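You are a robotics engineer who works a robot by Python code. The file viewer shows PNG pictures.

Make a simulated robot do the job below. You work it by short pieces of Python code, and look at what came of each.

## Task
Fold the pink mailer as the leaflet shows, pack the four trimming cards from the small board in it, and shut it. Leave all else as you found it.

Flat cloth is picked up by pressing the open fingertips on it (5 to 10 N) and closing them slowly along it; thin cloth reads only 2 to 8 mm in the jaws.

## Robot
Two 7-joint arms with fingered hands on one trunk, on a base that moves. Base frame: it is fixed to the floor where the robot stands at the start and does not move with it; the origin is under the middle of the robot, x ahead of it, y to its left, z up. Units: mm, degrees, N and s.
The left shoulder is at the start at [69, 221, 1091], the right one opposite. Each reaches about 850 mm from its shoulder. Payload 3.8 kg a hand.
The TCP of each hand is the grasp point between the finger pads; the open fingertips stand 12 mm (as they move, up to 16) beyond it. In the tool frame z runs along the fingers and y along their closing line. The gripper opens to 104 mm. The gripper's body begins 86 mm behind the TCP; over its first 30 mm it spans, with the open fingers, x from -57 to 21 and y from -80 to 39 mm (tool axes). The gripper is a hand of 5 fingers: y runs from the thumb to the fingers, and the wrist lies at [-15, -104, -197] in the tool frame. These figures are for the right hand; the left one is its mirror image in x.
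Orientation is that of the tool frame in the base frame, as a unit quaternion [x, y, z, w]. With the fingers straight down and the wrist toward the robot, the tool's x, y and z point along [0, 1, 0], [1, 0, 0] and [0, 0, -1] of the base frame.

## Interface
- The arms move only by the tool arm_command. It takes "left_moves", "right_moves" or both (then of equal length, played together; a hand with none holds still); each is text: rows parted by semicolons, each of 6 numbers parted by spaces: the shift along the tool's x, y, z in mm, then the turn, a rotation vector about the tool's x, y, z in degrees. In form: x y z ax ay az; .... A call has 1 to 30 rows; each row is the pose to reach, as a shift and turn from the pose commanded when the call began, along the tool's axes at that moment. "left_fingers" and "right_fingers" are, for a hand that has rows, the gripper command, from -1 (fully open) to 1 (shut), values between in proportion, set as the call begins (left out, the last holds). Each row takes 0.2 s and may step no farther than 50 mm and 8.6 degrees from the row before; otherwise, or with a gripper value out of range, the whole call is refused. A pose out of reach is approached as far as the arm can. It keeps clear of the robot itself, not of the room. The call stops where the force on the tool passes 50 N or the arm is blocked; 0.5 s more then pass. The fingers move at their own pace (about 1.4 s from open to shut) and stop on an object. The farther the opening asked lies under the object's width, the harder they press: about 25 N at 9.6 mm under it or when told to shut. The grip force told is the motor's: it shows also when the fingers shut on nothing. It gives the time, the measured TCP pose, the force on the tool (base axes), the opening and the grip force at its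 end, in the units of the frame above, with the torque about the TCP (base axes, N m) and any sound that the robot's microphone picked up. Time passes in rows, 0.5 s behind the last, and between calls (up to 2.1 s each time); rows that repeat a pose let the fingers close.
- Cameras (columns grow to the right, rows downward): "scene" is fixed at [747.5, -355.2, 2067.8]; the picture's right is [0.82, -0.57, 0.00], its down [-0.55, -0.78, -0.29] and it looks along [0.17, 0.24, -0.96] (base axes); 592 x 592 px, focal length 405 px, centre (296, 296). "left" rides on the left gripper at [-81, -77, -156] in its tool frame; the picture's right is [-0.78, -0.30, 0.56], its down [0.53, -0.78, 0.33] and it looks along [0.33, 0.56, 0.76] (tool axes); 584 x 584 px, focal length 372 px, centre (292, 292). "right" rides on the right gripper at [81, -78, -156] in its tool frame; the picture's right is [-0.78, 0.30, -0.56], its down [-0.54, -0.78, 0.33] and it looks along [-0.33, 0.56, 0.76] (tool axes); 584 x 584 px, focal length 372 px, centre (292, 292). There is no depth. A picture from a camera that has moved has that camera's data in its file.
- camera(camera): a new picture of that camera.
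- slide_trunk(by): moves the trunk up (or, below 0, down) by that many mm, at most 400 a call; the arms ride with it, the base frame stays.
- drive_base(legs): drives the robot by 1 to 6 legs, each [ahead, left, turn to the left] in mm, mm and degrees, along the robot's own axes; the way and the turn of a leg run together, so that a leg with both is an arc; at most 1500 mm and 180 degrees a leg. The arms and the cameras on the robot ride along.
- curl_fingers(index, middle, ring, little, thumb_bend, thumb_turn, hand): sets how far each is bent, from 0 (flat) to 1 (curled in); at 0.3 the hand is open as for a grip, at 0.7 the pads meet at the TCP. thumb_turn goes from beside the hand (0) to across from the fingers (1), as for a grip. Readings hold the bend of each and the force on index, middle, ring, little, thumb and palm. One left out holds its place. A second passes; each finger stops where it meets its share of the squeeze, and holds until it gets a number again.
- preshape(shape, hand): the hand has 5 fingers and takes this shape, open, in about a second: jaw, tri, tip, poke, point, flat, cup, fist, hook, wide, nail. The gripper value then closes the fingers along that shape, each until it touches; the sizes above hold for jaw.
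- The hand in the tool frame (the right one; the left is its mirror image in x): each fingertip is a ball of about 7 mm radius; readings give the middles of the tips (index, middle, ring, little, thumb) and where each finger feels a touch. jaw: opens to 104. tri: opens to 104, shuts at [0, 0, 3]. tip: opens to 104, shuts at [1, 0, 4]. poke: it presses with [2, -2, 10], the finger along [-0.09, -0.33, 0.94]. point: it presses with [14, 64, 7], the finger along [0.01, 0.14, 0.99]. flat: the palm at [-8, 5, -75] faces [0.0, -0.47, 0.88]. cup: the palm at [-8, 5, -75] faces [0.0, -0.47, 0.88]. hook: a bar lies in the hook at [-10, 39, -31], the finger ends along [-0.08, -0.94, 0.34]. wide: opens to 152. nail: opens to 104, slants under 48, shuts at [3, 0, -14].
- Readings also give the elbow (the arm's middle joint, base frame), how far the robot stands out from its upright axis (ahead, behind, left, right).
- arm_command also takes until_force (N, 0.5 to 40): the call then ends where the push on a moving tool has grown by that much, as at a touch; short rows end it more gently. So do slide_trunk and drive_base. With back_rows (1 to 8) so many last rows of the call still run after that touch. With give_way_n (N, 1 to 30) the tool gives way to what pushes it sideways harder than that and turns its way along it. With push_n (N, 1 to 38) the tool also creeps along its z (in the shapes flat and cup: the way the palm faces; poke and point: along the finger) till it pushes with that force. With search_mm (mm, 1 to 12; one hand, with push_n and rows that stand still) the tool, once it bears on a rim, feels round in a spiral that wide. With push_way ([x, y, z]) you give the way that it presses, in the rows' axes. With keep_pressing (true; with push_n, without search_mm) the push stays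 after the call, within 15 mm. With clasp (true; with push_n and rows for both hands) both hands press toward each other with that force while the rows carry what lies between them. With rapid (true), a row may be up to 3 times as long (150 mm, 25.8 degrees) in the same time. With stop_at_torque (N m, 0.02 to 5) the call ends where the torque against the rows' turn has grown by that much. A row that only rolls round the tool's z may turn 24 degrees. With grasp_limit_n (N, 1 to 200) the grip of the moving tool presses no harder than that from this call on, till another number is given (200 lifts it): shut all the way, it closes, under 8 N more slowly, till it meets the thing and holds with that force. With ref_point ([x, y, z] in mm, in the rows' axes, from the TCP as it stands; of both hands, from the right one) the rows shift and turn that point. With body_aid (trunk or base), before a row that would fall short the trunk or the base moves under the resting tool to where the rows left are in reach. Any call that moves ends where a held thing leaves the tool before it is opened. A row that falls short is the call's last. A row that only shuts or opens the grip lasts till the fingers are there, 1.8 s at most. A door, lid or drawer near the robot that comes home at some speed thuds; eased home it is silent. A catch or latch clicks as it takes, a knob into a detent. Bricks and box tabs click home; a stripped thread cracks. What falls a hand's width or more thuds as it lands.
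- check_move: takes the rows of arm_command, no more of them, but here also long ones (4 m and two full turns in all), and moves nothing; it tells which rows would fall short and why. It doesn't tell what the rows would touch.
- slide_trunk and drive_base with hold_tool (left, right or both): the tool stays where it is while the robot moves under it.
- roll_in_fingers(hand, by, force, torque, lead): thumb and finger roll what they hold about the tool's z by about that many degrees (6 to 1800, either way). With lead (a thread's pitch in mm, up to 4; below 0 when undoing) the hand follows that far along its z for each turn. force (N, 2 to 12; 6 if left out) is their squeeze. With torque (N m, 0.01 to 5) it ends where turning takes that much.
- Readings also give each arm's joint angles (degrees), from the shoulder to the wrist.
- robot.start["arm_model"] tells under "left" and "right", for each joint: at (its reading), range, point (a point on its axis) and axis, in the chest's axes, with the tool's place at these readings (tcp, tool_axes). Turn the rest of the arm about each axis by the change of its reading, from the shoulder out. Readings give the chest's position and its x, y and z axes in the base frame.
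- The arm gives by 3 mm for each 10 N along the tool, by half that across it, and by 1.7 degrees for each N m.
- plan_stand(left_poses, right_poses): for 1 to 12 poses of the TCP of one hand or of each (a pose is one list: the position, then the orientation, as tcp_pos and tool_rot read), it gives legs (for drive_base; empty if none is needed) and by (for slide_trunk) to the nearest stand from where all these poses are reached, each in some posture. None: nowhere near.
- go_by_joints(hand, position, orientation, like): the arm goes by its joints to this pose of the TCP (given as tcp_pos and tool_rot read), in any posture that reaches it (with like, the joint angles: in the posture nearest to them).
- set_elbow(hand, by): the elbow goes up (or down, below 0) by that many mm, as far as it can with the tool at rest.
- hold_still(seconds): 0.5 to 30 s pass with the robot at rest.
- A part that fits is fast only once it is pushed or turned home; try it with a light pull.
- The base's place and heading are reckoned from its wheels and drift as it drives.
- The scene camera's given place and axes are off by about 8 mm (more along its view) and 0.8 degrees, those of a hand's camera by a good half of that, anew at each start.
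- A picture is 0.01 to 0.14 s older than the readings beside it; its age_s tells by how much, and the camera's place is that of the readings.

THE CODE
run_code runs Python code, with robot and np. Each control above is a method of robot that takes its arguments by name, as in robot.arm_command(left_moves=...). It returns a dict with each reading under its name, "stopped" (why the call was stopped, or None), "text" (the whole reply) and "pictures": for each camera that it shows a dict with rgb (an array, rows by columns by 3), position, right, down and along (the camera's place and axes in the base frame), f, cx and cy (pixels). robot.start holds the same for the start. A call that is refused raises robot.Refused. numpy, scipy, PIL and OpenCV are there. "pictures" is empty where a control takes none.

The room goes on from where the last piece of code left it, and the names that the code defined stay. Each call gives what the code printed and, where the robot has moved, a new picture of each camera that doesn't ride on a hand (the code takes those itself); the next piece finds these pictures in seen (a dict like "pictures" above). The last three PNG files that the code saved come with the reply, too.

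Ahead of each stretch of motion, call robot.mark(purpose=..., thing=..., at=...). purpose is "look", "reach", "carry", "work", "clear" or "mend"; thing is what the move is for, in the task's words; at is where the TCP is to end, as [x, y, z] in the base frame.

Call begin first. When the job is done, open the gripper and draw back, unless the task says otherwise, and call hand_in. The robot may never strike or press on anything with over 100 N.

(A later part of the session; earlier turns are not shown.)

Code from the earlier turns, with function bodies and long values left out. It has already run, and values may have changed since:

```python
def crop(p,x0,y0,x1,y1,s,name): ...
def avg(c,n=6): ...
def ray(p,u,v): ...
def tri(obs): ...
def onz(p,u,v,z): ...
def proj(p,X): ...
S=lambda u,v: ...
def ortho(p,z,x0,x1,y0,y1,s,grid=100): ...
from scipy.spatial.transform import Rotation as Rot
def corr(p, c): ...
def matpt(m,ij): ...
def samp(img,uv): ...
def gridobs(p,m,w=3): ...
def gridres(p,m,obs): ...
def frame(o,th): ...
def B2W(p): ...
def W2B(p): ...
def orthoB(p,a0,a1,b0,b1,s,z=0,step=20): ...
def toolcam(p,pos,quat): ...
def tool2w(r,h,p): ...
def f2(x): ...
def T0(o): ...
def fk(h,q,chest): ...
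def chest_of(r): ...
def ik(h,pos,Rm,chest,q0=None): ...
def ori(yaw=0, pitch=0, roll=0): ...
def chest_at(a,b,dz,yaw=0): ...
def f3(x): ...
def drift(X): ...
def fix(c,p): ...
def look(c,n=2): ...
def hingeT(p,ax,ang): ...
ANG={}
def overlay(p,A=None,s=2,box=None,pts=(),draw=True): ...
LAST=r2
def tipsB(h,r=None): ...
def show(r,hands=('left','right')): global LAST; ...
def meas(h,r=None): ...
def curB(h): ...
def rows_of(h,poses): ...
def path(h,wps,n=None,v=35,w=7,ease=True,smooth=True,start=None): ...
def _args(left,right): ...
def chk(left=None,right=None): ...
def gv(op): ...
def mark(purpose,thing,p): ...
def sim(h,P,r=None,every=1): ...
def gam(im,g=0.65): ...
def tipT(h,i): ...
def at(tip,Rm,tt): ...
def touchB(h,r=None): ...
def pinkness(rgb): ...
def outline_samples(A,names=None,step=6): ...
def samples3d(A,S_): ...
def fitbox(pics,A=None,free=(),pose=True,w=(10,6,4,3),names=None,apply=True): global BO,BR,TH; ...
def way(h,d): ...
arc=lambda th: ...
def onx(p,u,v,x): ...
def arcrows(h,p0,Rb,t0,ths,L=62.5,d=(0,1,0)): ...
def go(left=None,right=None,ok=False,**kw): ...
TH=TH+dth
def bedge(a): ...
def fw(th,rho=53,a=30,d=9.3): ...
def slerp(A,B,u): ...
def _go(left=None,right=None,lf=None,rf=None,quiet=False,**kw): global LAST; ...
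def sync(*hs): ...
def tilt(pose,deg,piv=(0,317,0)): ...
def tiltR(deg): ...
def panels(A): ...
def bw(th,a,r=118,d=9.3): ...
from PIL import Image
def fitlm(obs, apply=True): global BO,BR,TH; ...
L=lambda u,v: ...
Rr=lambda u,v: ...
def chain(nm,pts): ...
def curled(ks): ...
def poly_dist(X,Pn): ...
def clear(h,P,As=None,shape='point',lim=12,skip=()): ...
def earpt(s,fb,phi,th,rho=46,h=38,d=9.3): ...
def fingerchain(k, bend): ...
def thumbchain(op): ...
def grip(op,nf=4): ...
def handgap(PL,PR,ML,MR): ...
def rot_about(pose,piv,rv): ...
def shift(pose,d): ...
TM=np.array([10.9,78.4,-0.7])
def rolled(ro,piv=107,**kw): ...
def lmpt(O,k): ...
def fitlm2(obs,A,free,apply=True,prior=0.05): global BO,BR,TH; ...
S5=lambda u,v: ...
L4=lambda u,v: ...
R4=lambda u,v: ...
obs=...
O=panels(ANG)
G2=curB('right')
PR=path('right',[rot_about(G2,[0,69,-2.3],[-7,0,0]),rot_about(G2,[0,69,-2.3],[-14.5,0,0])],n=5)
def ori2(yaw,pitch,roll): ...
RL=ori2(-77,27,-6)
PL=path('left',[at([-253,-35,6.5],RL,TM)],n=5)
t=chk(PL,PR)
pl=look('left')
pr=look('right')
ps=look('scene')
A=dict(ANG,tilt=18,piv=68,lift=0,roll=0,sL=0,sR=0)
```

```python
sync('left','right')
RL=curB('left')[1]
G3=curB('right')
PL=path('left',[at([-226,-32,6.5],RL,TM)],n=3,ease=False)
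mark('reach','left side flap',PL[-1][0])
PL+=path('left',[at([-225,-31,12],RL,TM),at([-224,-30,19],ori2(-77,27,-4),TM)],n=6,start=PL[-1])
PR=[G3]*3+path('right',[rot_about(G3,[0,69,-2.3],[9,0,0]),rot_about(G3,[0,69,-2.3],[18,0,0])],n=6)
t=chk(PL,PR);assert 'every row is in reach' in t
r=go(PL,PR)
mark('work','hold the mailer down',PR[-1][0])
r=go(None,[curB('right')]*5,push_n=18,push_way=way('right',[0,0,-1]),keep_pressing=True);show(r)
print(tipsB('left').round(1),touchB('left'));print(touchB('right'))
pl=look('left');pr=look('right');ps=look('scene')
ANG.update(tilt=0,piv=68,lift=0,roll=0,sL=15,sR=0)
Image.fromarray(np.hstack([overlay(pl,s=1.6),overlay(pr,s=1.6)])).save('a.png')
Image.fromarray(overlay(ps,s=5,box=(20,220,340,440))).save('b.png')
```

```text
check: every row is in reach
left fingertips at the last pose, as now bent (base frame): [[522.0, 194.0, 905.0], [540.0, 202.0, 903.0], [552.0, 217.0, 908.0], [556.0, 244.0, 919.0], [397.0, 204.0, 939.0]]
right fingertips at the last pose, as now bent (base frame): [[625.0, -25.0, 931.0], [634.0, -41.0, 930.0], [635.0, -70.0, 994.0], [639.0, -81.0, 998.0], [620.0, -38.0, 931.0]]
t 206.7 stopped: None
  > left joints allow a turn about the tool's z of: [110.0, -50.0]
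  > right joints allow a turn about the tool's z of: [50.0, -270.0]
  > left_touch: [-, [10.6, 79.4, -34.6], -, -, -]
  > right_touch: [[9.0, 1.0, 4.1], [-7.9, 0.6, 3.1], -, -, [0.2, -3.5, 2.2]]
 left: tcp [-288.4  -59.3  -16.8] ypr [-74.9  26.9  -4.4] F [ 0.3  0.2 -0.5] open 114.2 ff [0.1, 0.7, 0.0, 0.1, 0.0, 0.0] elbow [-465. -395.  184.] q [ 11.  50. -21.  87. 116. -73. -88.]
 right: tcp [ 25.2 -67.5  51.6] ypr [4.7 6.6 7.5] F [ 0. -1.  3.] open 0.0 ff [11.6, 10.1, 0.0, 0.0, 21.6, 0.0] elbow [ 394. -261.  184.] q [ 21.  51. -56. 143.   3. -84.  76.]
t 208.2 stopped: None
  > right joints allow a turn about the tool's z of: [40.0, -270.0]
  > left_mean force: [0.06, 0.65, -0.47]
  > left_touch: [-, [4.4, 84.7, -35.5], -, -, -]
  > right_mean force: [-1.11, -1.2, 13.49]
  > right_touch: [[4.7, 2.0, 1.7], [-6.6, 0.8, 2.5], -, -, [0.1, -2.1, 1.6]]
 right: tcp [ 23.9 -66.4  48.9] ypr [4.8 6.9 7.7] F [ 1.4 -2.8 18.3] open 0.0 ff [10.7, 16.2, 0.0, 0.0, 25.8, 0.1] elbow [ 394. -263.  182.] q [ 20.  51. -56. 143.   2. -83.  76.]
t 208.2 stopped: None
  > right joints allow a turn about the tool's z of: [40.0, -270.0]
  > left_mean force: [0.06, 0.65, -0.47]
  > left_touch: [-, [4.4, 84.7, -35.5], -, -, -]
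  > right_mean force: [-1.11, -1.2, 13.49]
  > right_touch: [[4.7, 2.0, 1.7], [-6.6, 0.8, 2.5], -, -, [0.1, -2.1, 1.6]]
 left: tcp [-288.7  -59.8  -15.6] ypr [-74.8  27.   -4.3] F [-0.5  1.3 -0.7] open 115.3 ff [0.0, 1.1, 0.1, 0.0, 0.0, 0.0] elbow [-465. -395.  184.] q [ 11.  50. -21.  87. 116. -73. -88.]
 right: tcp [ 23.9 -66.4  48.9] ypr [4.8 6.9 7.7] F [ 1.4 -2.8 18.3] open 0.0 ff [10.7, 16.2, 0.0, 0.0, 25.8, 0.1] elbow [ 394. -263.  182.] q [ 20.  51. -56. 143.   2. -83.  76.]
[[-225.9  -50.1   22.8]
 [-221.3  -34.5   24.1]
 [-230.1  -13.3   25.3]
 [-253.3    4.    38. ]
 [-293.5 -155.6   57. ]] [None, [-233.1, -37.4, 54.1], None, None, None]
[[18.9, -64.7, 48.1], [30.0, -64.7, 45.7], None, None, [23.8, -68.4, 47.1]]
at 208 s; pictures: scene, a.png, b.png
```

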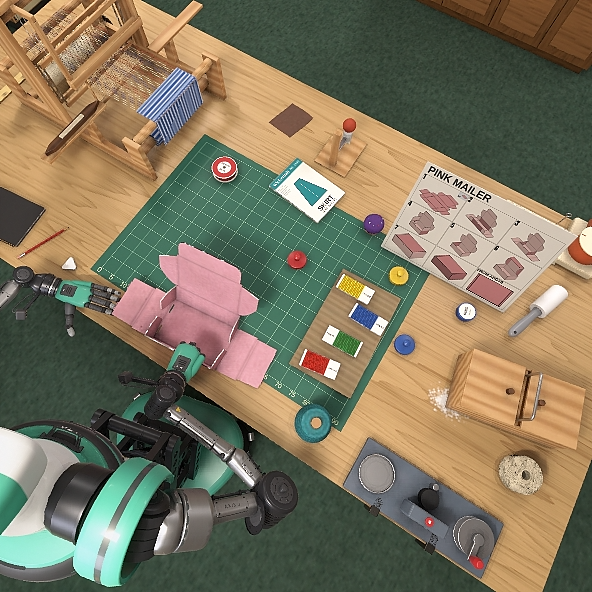

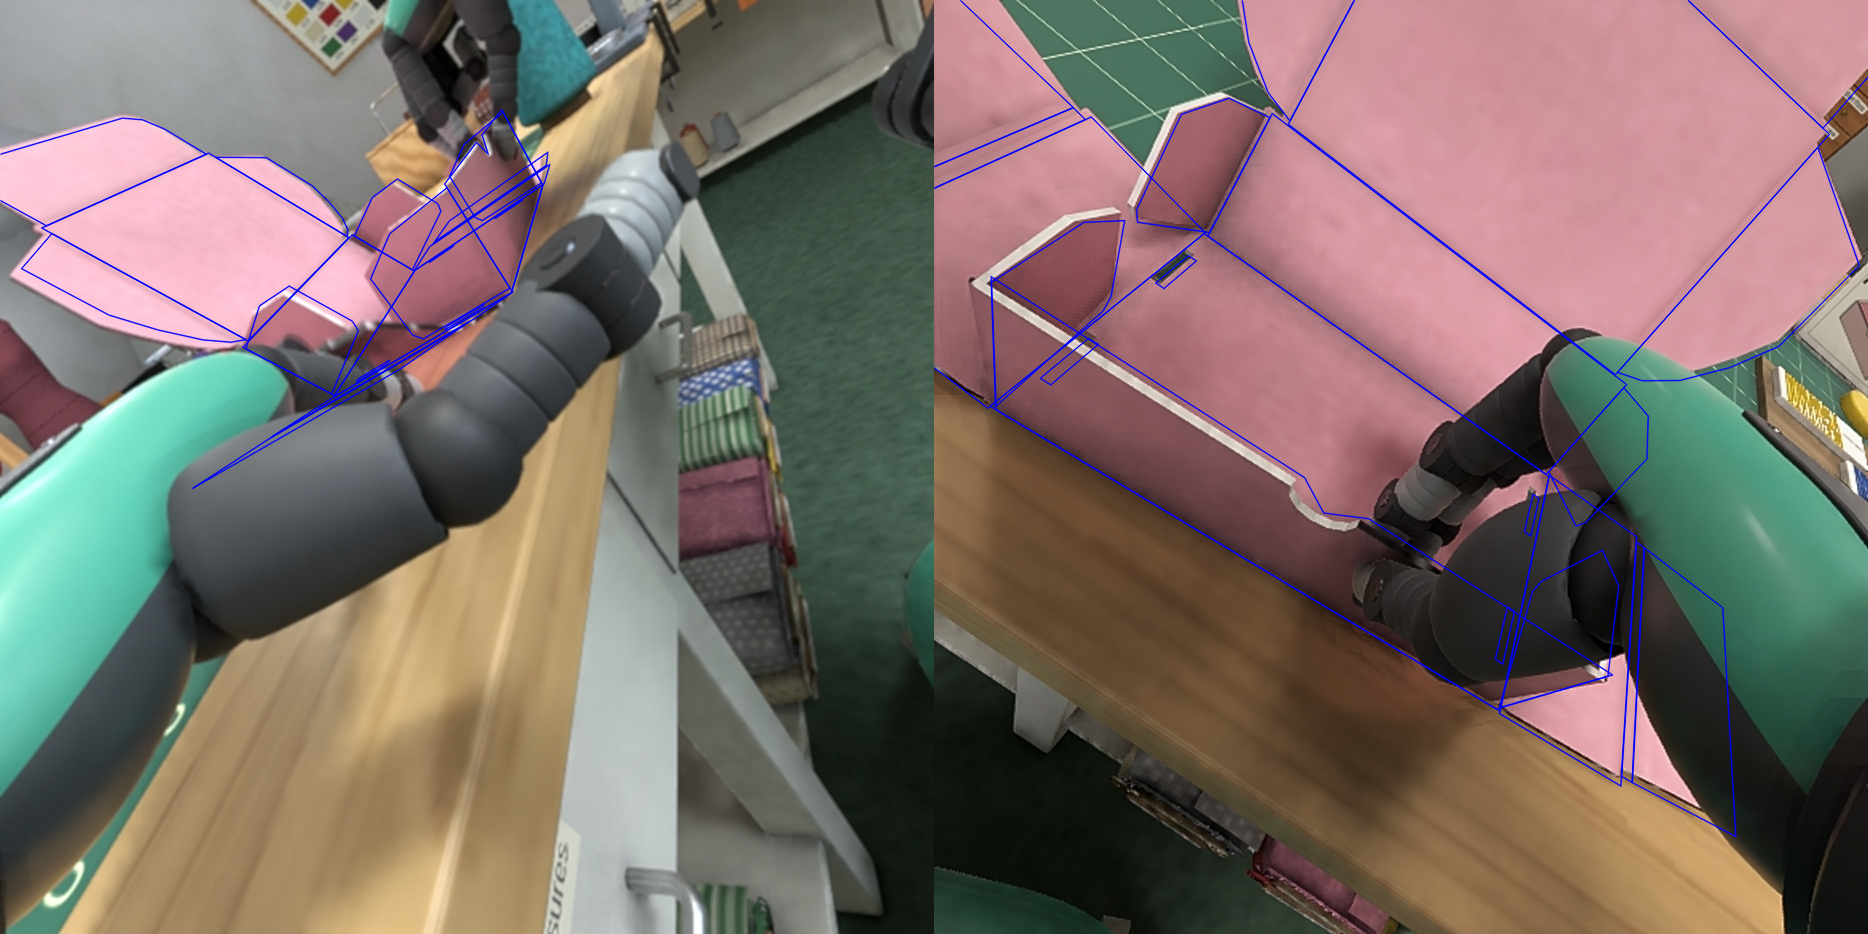

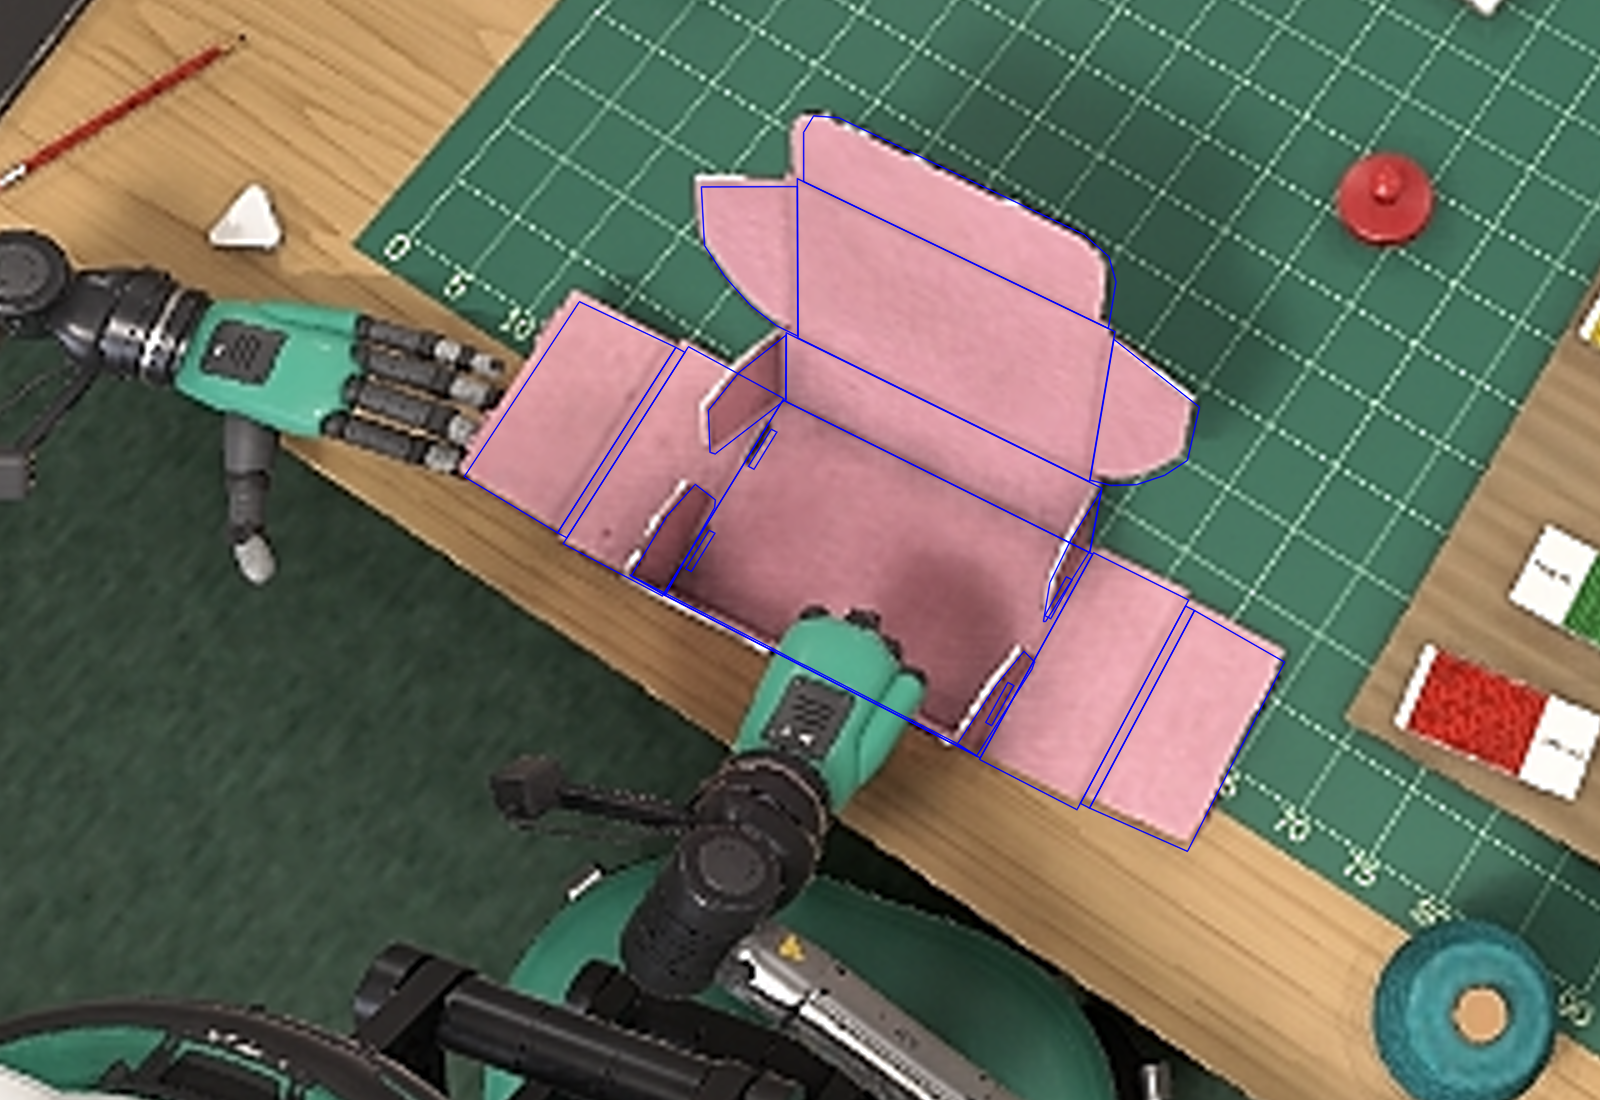

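```python
fitbox([pl,pr,ps],dict(ANG,sL=19,iL=8,front=87),free=('sL','iL','front'),w=(6,4,3))
def sidept(s,sig,phi,r=46,b=-15,d=9.3):
    u=lambda t:np.array([s*np.cos(np.radians(t)),0,np.sin(np.radians(t))]);m=lambda t:np.array([s*np.sin(np.radians(t)),0,-np.cos(np.radians(t))])
    return np.array([s*107,b,0])+64*u(sig)+6*u(sig+phi/2)+r*u(sig+phi)+d*m(sig+phi)
cur=curB('left');print((cur[0]+cur[1]@TM).round(1))
wps=[at(sidept(-1,24,6,46,-31),ori2(-78,27,-3),TM),at(sidept(-1,40,8,46,-29),ori2(-81,27,-2),TM),at(sidept(-1,56,8,46,-25),ori2(-84,25,-1),TM),at(sidept(-1,72,8,46,-20),ori2(-87,20,0),TM),at(sidept(-1,86,8,46,-15),ori2(-90,13,0),TM)]
P=path('left',wps,v=18,w=6)
print(len(P),[(p+R_@TM).round().tolist() for p,R_ in P])
t=chk(P,None);assert 'every row is in reach' in t
mark('work','left side wall',P[-1][0])
r=go(P,None);show(r,['right'])
print(tipsB('left').round(1),touchB('left'))
pl=look('left');pr=look('right');ps=look('scene')
ANG.update(sL=85,iL=8,ebL=88)
Image.fromarray(np.hstack([overlay(pl,s=1.6),overlay(pr,s=1.6)])).save('a.png')
Image.fromarray(overlay(ps,s=5,box=(20,220,340,440))).save('b.png')
```

```text
fit [-1.1  1.1  0.6] {'sL': 21.0, 'iL': 7.0, 'front': 85.0} n [96, 124, 295] med 0.63
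[-223.3  -28.6   19. ]
11 [[-220.0, -30.0, 31.0], [-216.0, -31.0, 43.0], [-210.0, -31.0, 55.0], [-201.0, -30.0, 69.0], [-191.0, -28.0, 81.0], [-179.0, -26.0, 92.0], [-166.0, -24.0, 100.0], [-153.0, -21.0, 107.0], [-140.0, -19.0, 112.0], [-129.0, -17.0, 114.0], [-118.0, -15.0, 116.0]]
check: every row is in reach
left fingertips at the last pose, as now bent (base frame): [[583.0, 112.0, 1003.0], [597.0, 110.0, 1005.0], [618.0, 126.0, 1007.0], [629.0, 148.0, 1024.0], [466.0, 139.0, 1053.0]]
t 211.7 stopped: None
  > left joints allow a turn about the tool's z of: [130.0, -200.0]
  > left_touch: [-, [6.4, 83.2, 5.6], -, -, -]
  > right_touch: [[5.3, 1.7, 2.9], [-6.8, -0.3, 1.6], -, -, [0.6, -2.3, 2.6]]
 left: tcp [-193.   -27.3   98.3] ypr [-89.8  13.1   0.3] F [-1.6  1.1 -0.5] open 114.3 ff [0.0, 0.8, 0.1, 0.1, 0.0, 0.1] elbow [-458. -309.  203.] q [ 36.  46. -34. 102. 100. -80. -62.]
t 211.7 stopped: None
  > left joints allow a turn about the tool's z of: [130.0, -200.0]
  > left_touch: [-, [6.4, 83.2, 5.6], -, -, -]
  > right_touch: [[5.3, 1.7, 2.9], [-6.8, -0.3, 1.6], -, -, [0.6, -2.3, 2.6]]
 right: tcp [ 24.3 -67.7  48.8] ypr [4.1 7.  7.7] F [ 1.  -2.4 15.6] open 0.0 ff [11.0, 15.9, 0.0, 0.0, 25.4, 0.1] elbow [ 393. -269.  182.] q [ 20.  51. -56. 143.   2. -83.  76.]
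[[-120.3  -35.5  122.3]
 [-117.   -15.8  115.9]
 [-118.1    2.   125.3]
 [-131.8   23.1  142.1]
 [-201.1 -124.   167.6]] [None, [-110.8, -20.6, 111.8], None, None, None]
at 212 s; pictures: scene, a.png, b.png
```

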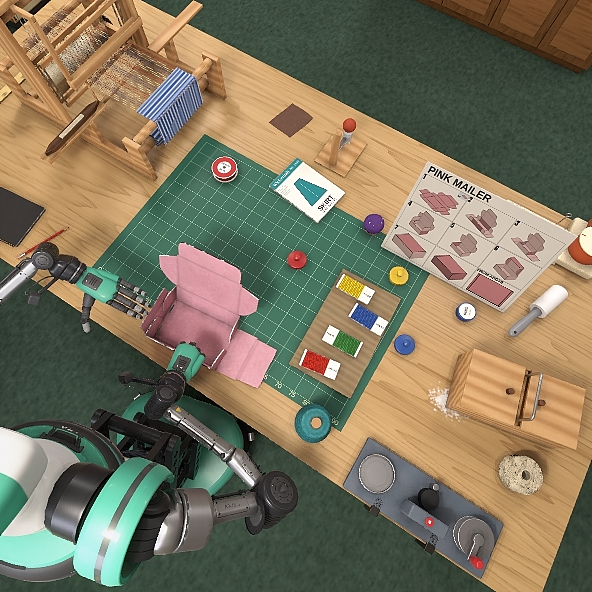

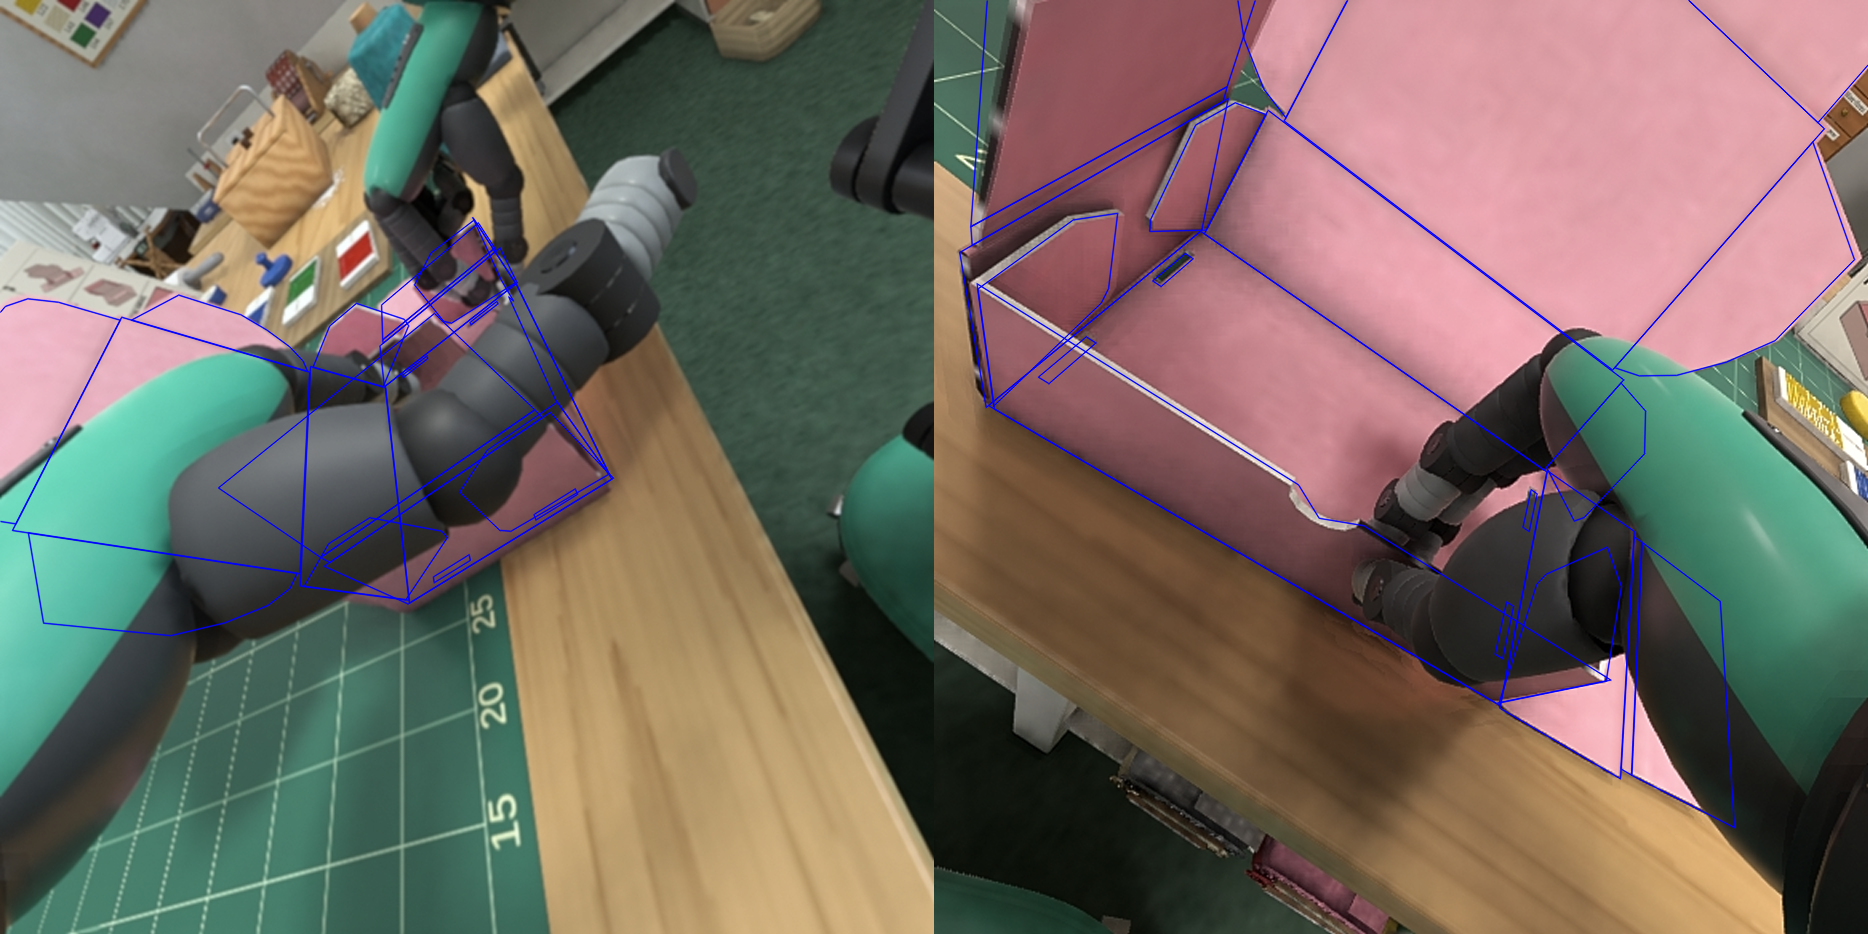

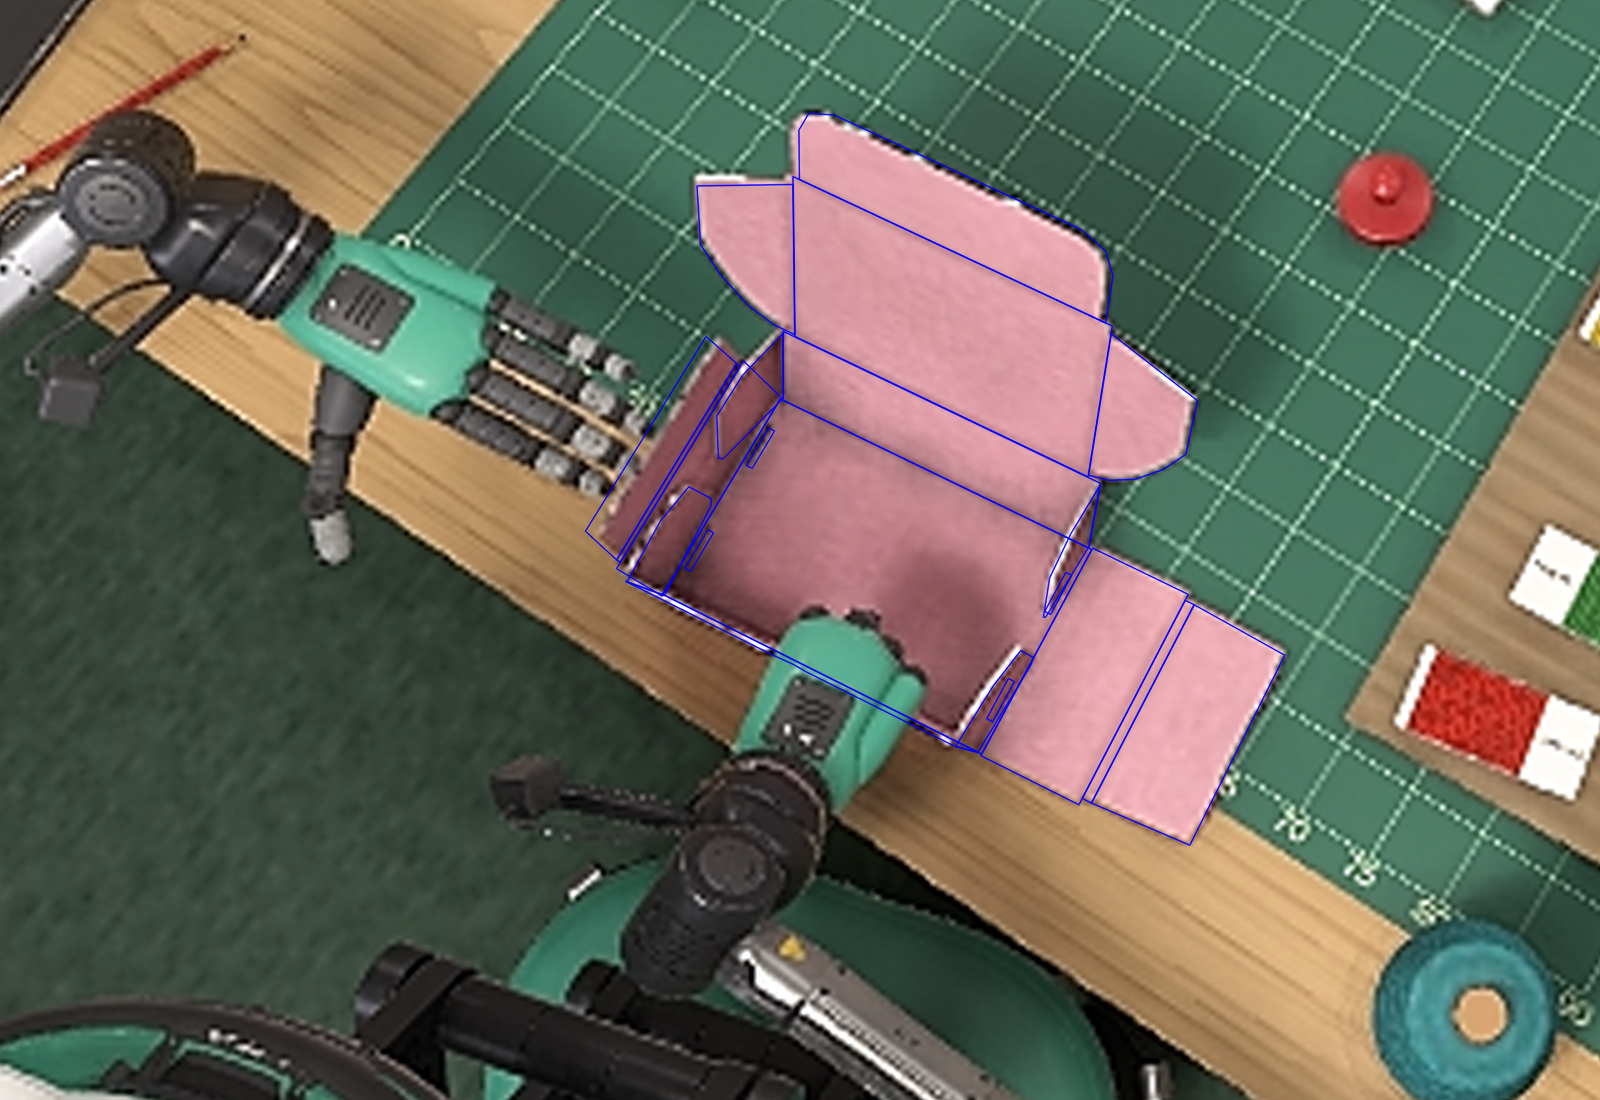

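```python
r=robot.preshape(shape='jaw',hand='left');show(r,['left'])
print(tipsB('left').round(1),touchB('left'))
JM=np.array([11,59,4.]);sync('left')
wps=[at(sidept(-1,89,10,46,-12),ori(-90,13),JM),at(sidept(-1,91,30,46,-11),ori(-90,11),JM),at(sidept(-1,91,50,46,-10),ori(-90,9),JM),at(sidept(-1,91,70,46,-9),ori(-90,6),JM)]
P=path('left',wps,v=11,w=6)
print(len(P),[(p+R_@JM).round().tolist() for p,R_ in P])
t=chk(P,None);assert 'every row is in reach' in t
handgap(P[-2:],[curB('right')]*2,grip(104),grip(2,2))
mark('work','left inner wall',P[-1][0])
r=go(P,None);show(r,['right'])
print(tipsB('left').round(1),touchB('left'))
pl=look('left');pr=look('right');ps=look('scene')
ANG.update(sL=91,iL=68,ebL=92,efL=92)
Image.fromarray(np.hstack([overlay(pl,s=1.6),overlay(pr,s=1.6)])).save('a.png')
Image.fromarray(overlay(ps,s=5,box=(20,220,340,440))).save('b.png')
Image.fromarray(gam(overlay(pr,s=5,box=(0,20,260,270),draw=False))).save('c.png')
```

```text
t 213.1 stopped: None
  > left_touch: [-, [11.7, 72.8, -10.7], -, -, -]
  > right_touch: [[5.3, 1.5, 3.2], [-7.3, -0.2, 2.1], -, -, [-0.4, -2.1, 2.4]]
 left: tcp [-192.9  -27.4   98.4] ypr [-90.   13.1   0.2] F [-0.5 -0.7  0.9] open 97.1 ff [0.1, 0.6, 0.1, 0.1, 0.1, 0.0] elbow [-458. -309.  203.] q [ 36.  46. -34. 102. 100. -80. -62.]
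[[-134.5  -34.   108.8]
 [-134.6  -16.7  107.8]
 [-133.7    0.3  112.2]
 [-140.4   16.5  131.4]
 [-249.5  -33.4   83.3]] [None, [-124.4, -15.8, 125.4], None, None, None]
9 [[-128.0, -15.0, 112.0], [-121.0, -13.0, 115.0], [-112.0, -12.0, 117.0], [-102.0, -12.0, 116.0], [-92.0, -11.0, 114.0], [-82.0, -11.0, 111.0], [-74.0, -10.0, 106.0], [-67.0, -9.0, 99.0], [-62.0, -9.0, 93.0]]
check: every row is in reach
left fingertips at the last pose, as now bent (base frame): [[620.0, 63.0, 977.0], [635.0, 72.0, 975.0], [650.0, 79.0, 980.0], [662.0, 91.0, 999.0], [566.0, 168.0, 965.0]]
hands: ['f0T-f0 70', 'f0T-f0 64']
t 215.4 stopped: None
  > left joints allow a turn about the tool's z of: [140.0, -120.0]
  > left_touch: [-, [7.7, 62.5, 11.2], -, -, -]
  > right_touch: [[4.9, 2.2, 3.3], [-6.9, 0.1, 2.1], -, -, [-0.1, -2.2, 1.9]]
 left: tcp [-120.8  -18.3   92. ] ypr [-90.    6.5   0.1] F [-2.8 -0.1  2.5] open 93.6 ff [0.0, 3.6, 0.0, 0.1, 0.0, 0.0] elbow [-423. -267.  197.] q [ 43.  36. -43. 103.  87. -79. -50.]
t 215.4 stopped: None
  > left joints allow a turn about the tool's z of: [140.0, -120.0]
  > left_touch: [-, [7.7, 62.5, 11.2], -, -, -]
  > right_touch: [[4.9, 2.2, 3.3], [-6.9, 0.1, 2.1], -, -, [-0.1, -2.2, 1.9]]
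 right: tcp [ 24.2 -67.9  48.8] ypr [4.2 7.  7.6] F [ 1.1 -1.7 16.4] open 0.0 ff [11.1, 15.9, 0.1, 0.0, 25.3, 0.0] elbow [ 393. -269.  182.] q [ 20.  51. -56. 143.   2. -83.  76.]
[[ -62.3  -24.2   96. ]
 [ -61.8   -7.6   94.6]
 [ -62.4    9.    98.5]
 [ -65.8   24.1  118.6]
 [-179.2  -18.5   84.8]] [None, [-57.4, -10.6, 88.0], None, None, None]
at 216 s; pictures: scene, a.png, b.png, c.png
```

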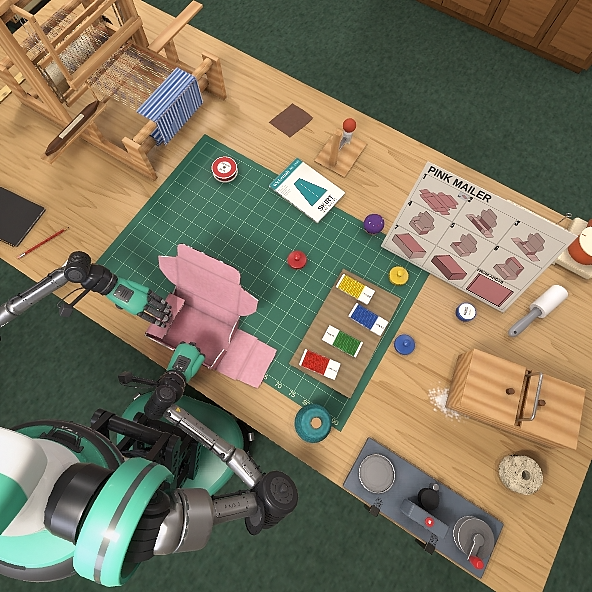

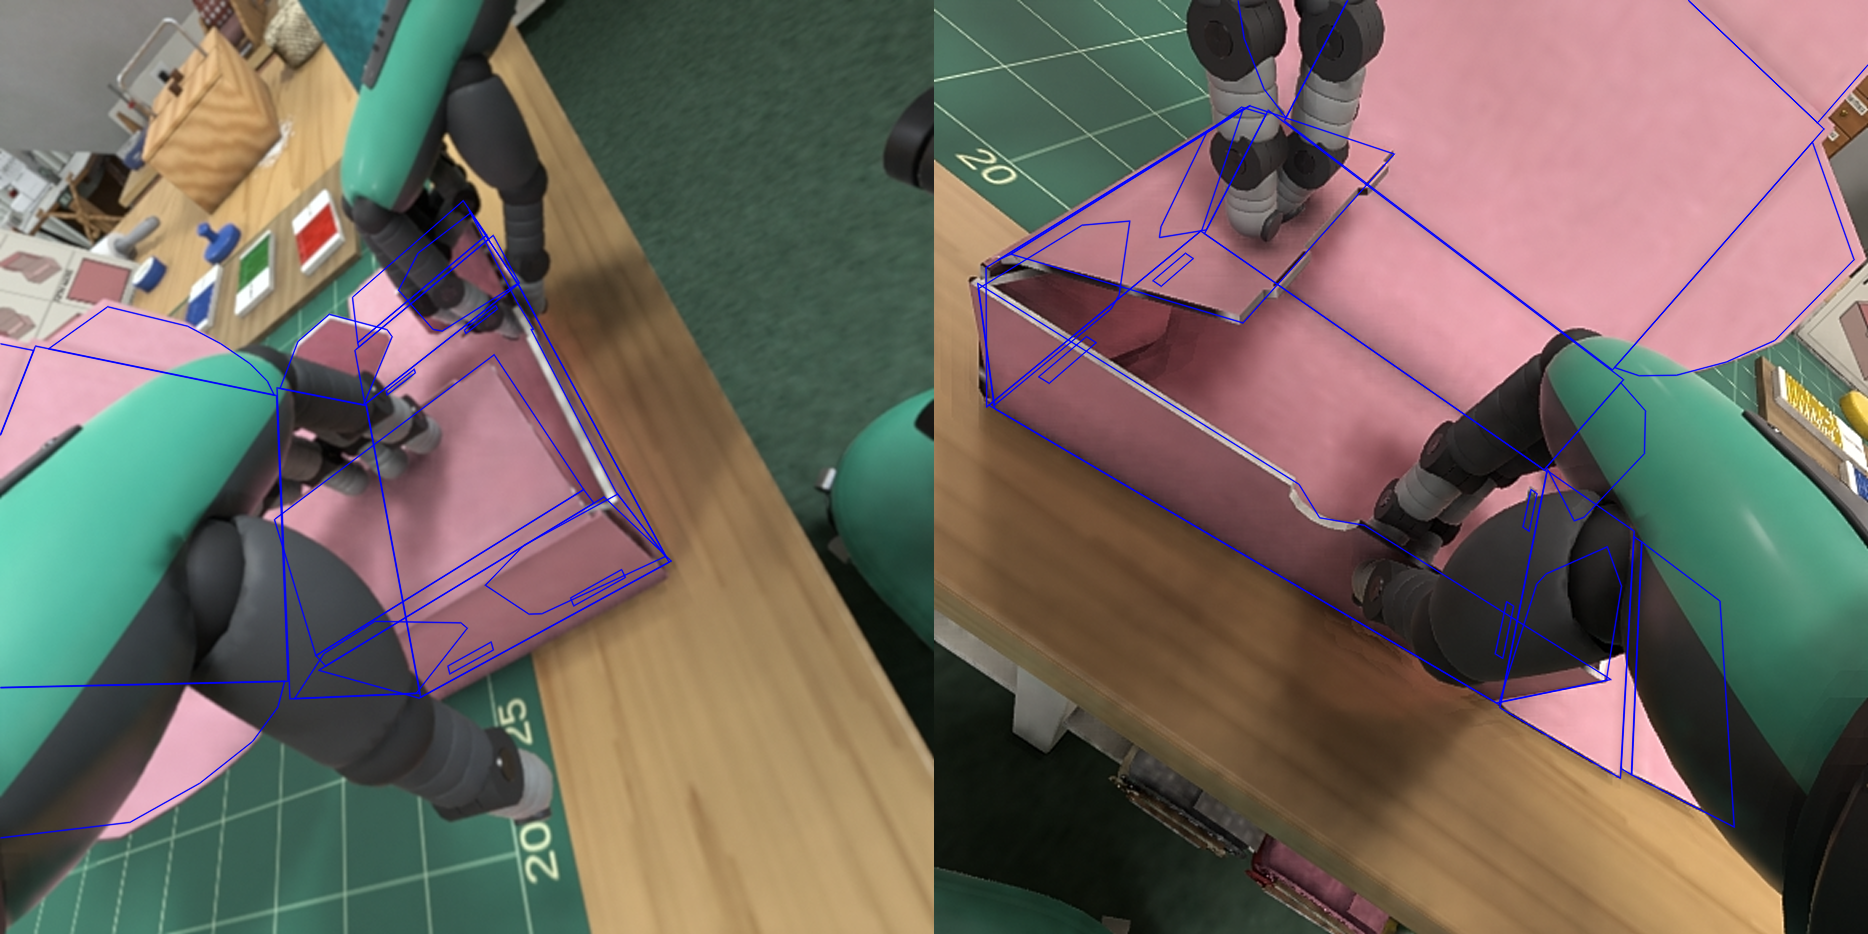

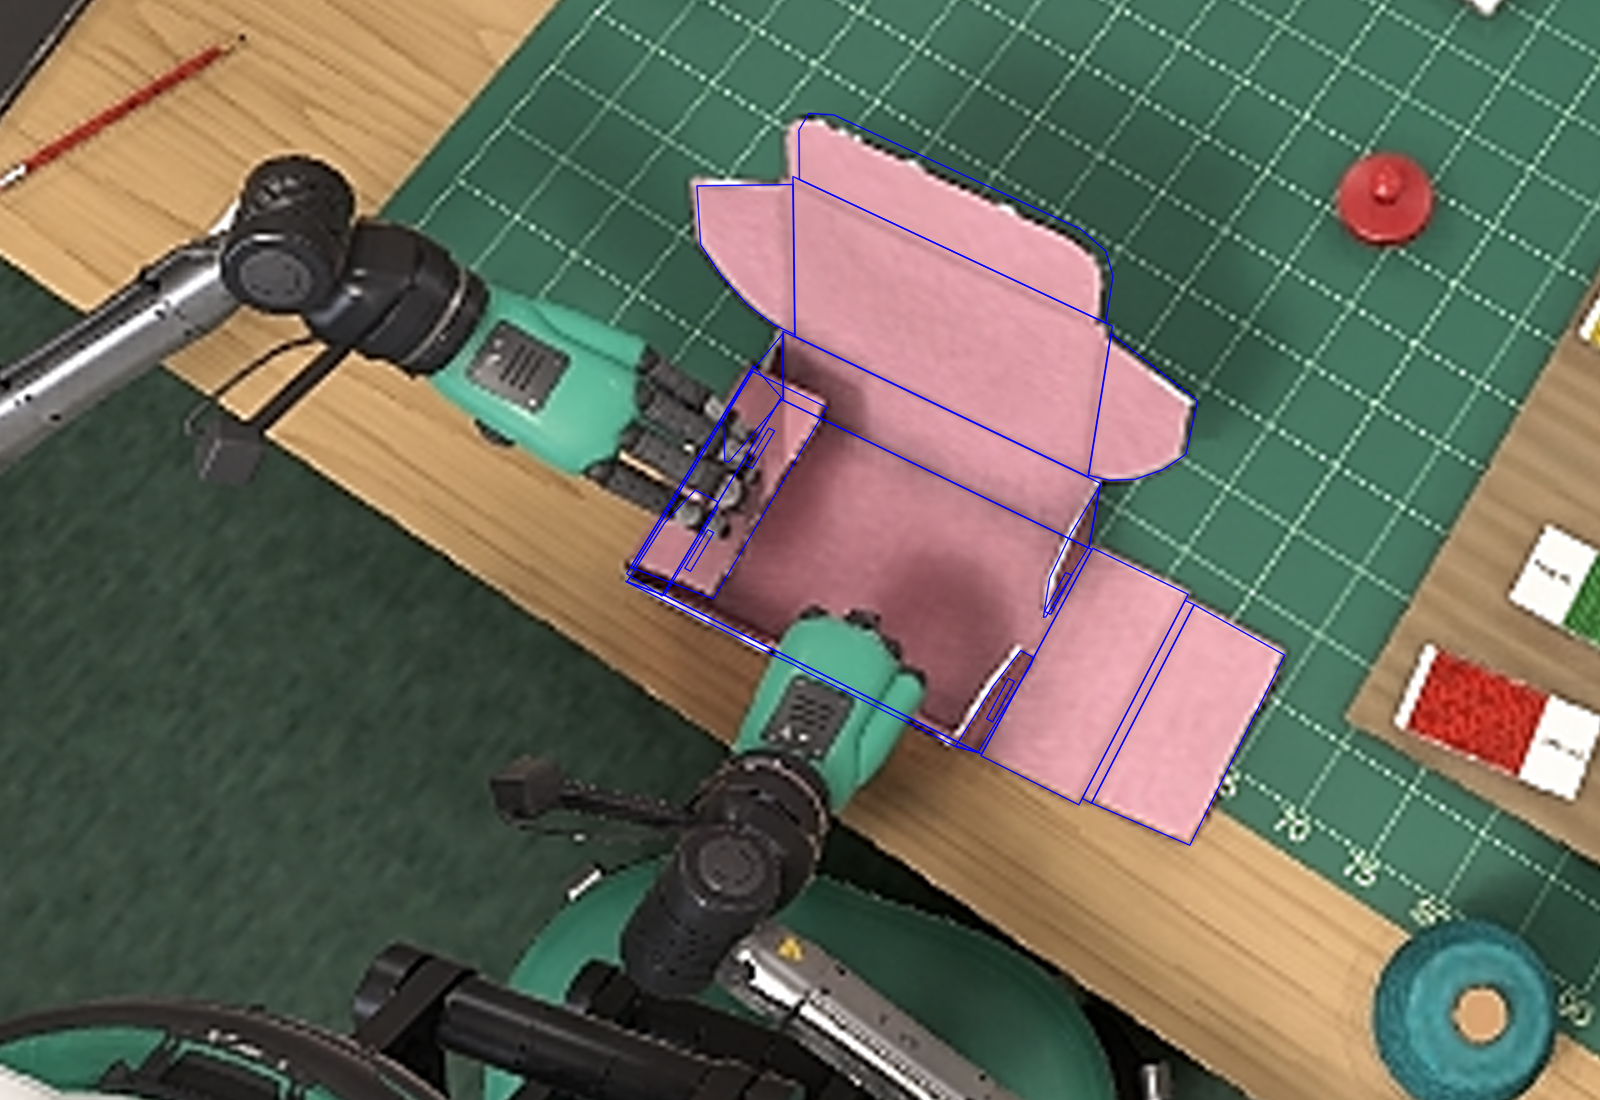

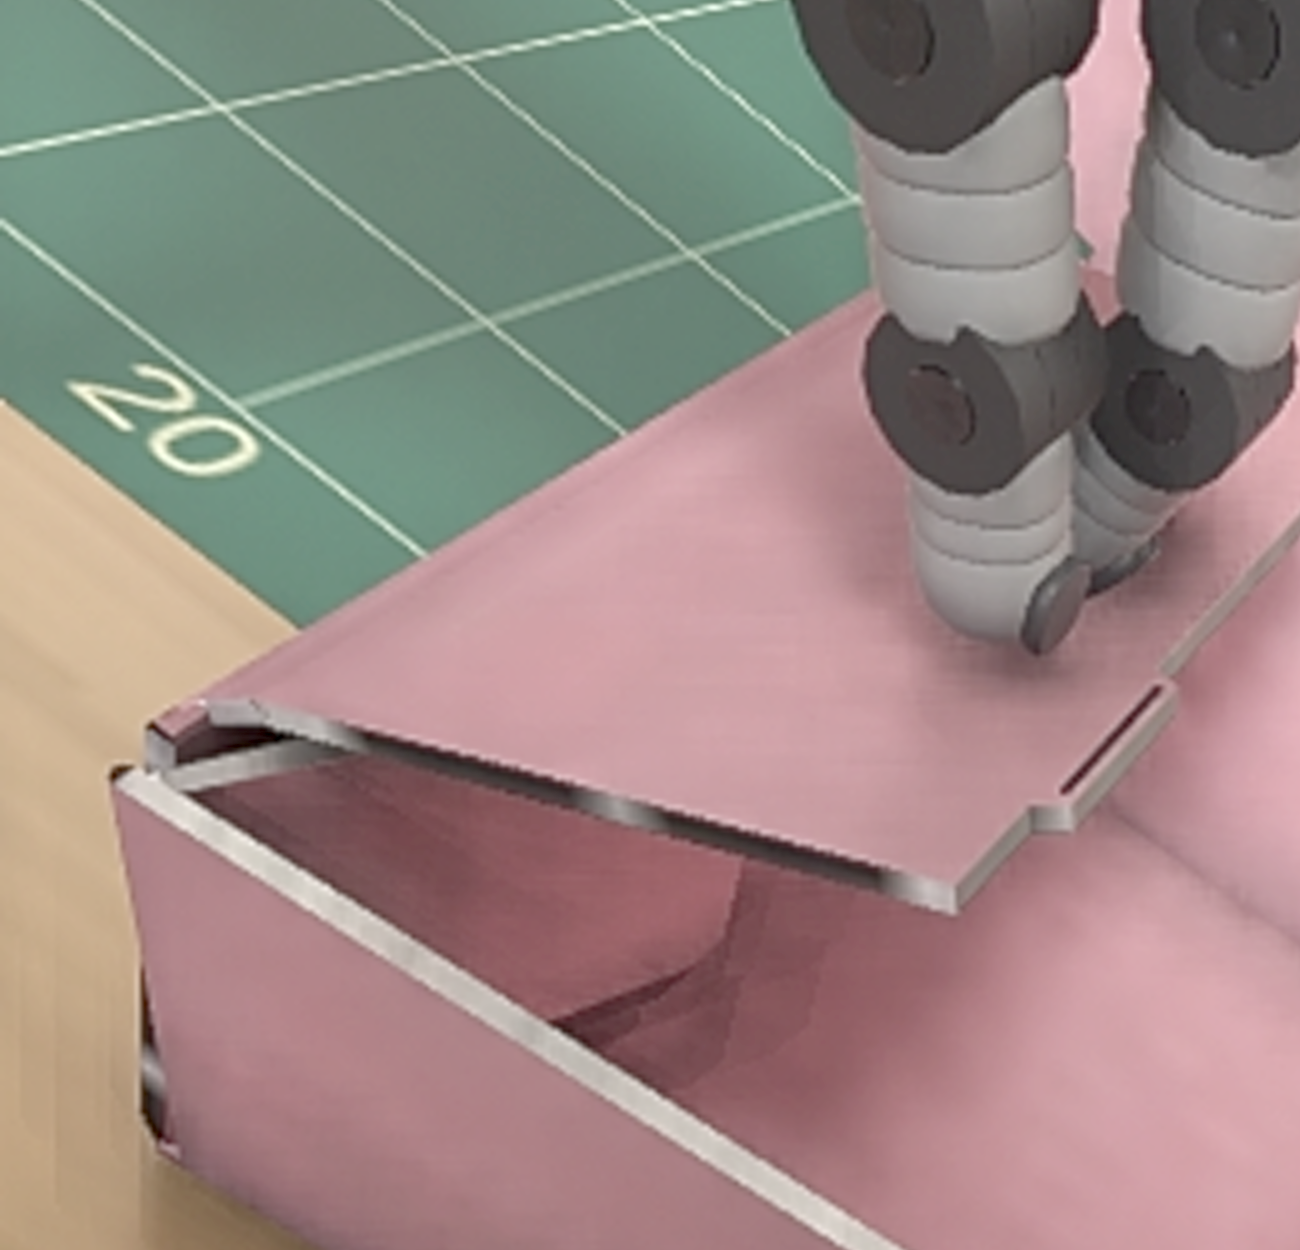

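```python
ANG.update(back=65)
TI=np.array([7.9,58.4,2.6])
def eartop(s,fb,th,phi=87,rho=52.5,h=58.5): return earpt(s,fb,phi,th,rho,h,1.15)
print([eartop(1,'b',t).round(1) for t in (65,75,85,92)])
g=curB('right');Re=ori(8,-10)
wps=[(g[0]+[0,0,9],g[1]),([40,-60,76],ori(5,0,3)),at([88,38,90],ori(7,-8),TI),at(eartop(1,'b',64)+[0,1,7],Re,TI)]
P=[g]+path('right',wps,v=24,w=6)
print(len(P));clear('right',P[3:],dict(ANG,front=80),shape=grip(104,2));t=chk(None,P);sim('right',P,every=3)
```

```text
[array([108.9,  44.3,  75.2]), array([108.9,  31.6,  70.1]), array([108.9,  19.9,  62.8]), array([108.9,  12.6,  56.6])]
9
1 [ 48. -56.  81.] low f1T 70 []
2 [ 63. -45.  90.] low f1T 77 []
3 [ 80. -32.  97.] low f1T 81 []
4 [ 97. -22. 100.] low f1T 83 []
5 [111. -14. 100.] low f0T 81 []
6 [125.  -9.  95.] low f0T 75 ['ebR:f0T 6']
check: every row is in reach
right fingertips at the last pose, as now bent (base frame): [[725.0, -89.0, 970.0], [732.0, -100.0, 971.0], [746.0, -112.0, 1039.0], [752.0, -122.0, 1046.0], [719.0, -99.0, 974.0]]
1 [ 24. -67.  43.] 0.0 [ 20.  50. -56. 142.   3. -83.  76.] elbow [ 390. -268.  180.] d 262
4 [ 48. -56.  81.] 0.0 [ 28.  50. -49. 142.  22. -94.  68.] elbow [ 386. -240.  193.] d 260
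7 [ 97. -22. 100.] 0.0 [ 31.  56. -39. 136.  39. -92.  58.] elbow [ 408. -237.  224.] d 289
9 [125.  -9.  95.] 0.0 [ 30.  60. -36. 132.  45. -88.  52.] elbow [ 422. -245.  238.] d 306
at 218 s; pictures: scene
```

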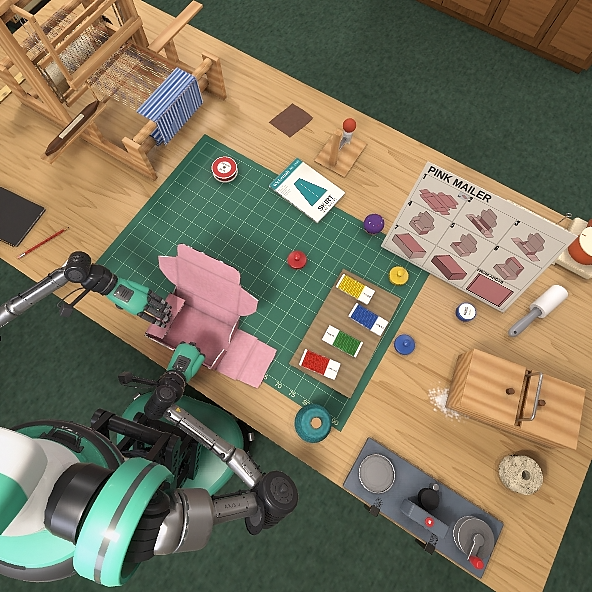

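```python
P0=[(g[0]+[0,0,3],g[1]),(g[0]+[0,0,7],g[1])]
P=P0+path('right',[([36,-62,74],ori(5,1,3)),at([88,38,90],ori(7,-8),TI),at(eartop(1,'b',64)+[0,1,7],Re,TI)],v=22,w=6,start=P0[-1])
t=chk(None,P);assert 'every row is in reach' in t
mark('reach','back right ear, to stand the back wall upright',P[-1][0])
r=go(None,P,rf=-1);show(r,['left'])
print(tipsB('right').round(1),touchB('left'))
pl=look('left');pr=look('right');ps=look('scene')
ANG.update(front=80)
Image.fromarray(np.hstack([overlay(pl,s=1.6),overlay(pr,s=1.6)])).save('a.png')
Image.fromarray(overlay(ps,s=5,box=(20,220,340,440))).save('b.png')
Image.fromarray(overlay(pr,s=6,box=(200,180,440,380),draw=True)).save('c.png')
```

```text
check: every row is in reach
right fingertips at the last pose, as now bent (base frame): [[725.0, -89.0, 970.0], [732.0, -100.0, 971.0], [746.0, -112.0, 1039.0], [752.0, -122.0, 1046.0], [719.0, -99.0, 974.0]]
  ( right re-synced, off by [ 3.5 -1.4 -3. ] )
t 222.2 stopped: None
  > right joints allow a turn about the tool's z of: [110.0, -220.0]
  > left_touch: [-, [10.5, 61.5, 11.7], -, -, -]
 right: tcp [128.1 -10.2  92.2] ypr [  8.  -10.1   0.2] F [ 0.1 -0.  -0.1] open 102.1 ff [0.1, 0.1, 0.0, 0.1, 0.0, 0.0] elbow [ 425. -248.  239.] q [ 29.  60. -35. 133.  45. -87.  52.]
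t 222.2 stopped: None
  > right joints allow a turn about the tool's z of: [110.0, -220.0]
  > left_touch: [-, [10.5, 61.5, 11.7], -, -, -]
 left: tcp [-121.   -17.1   90.6] ypr [-90.    6.1  -0. ] F [-0.6  0.2  2.2] open 94.2 ff [0.0, 2.0, 0.0, 0.0, 0.1, 0.1] elbow [-425. -268.  195.] q [ 43.  36. -44. 103.  87. -79. -50.]
[[112.6  45.1  78.8]
 [128.9  48.6  78.1]
 [152.2  -4.1 147.4]
 [163.8  -2.4 154.4]
 [136.  -68.2 100.3]] [None, [-58.6, -6.7, 85.5], None, None, None]
at 223 s; pictures: scene, a.png, b.png, c.png
```

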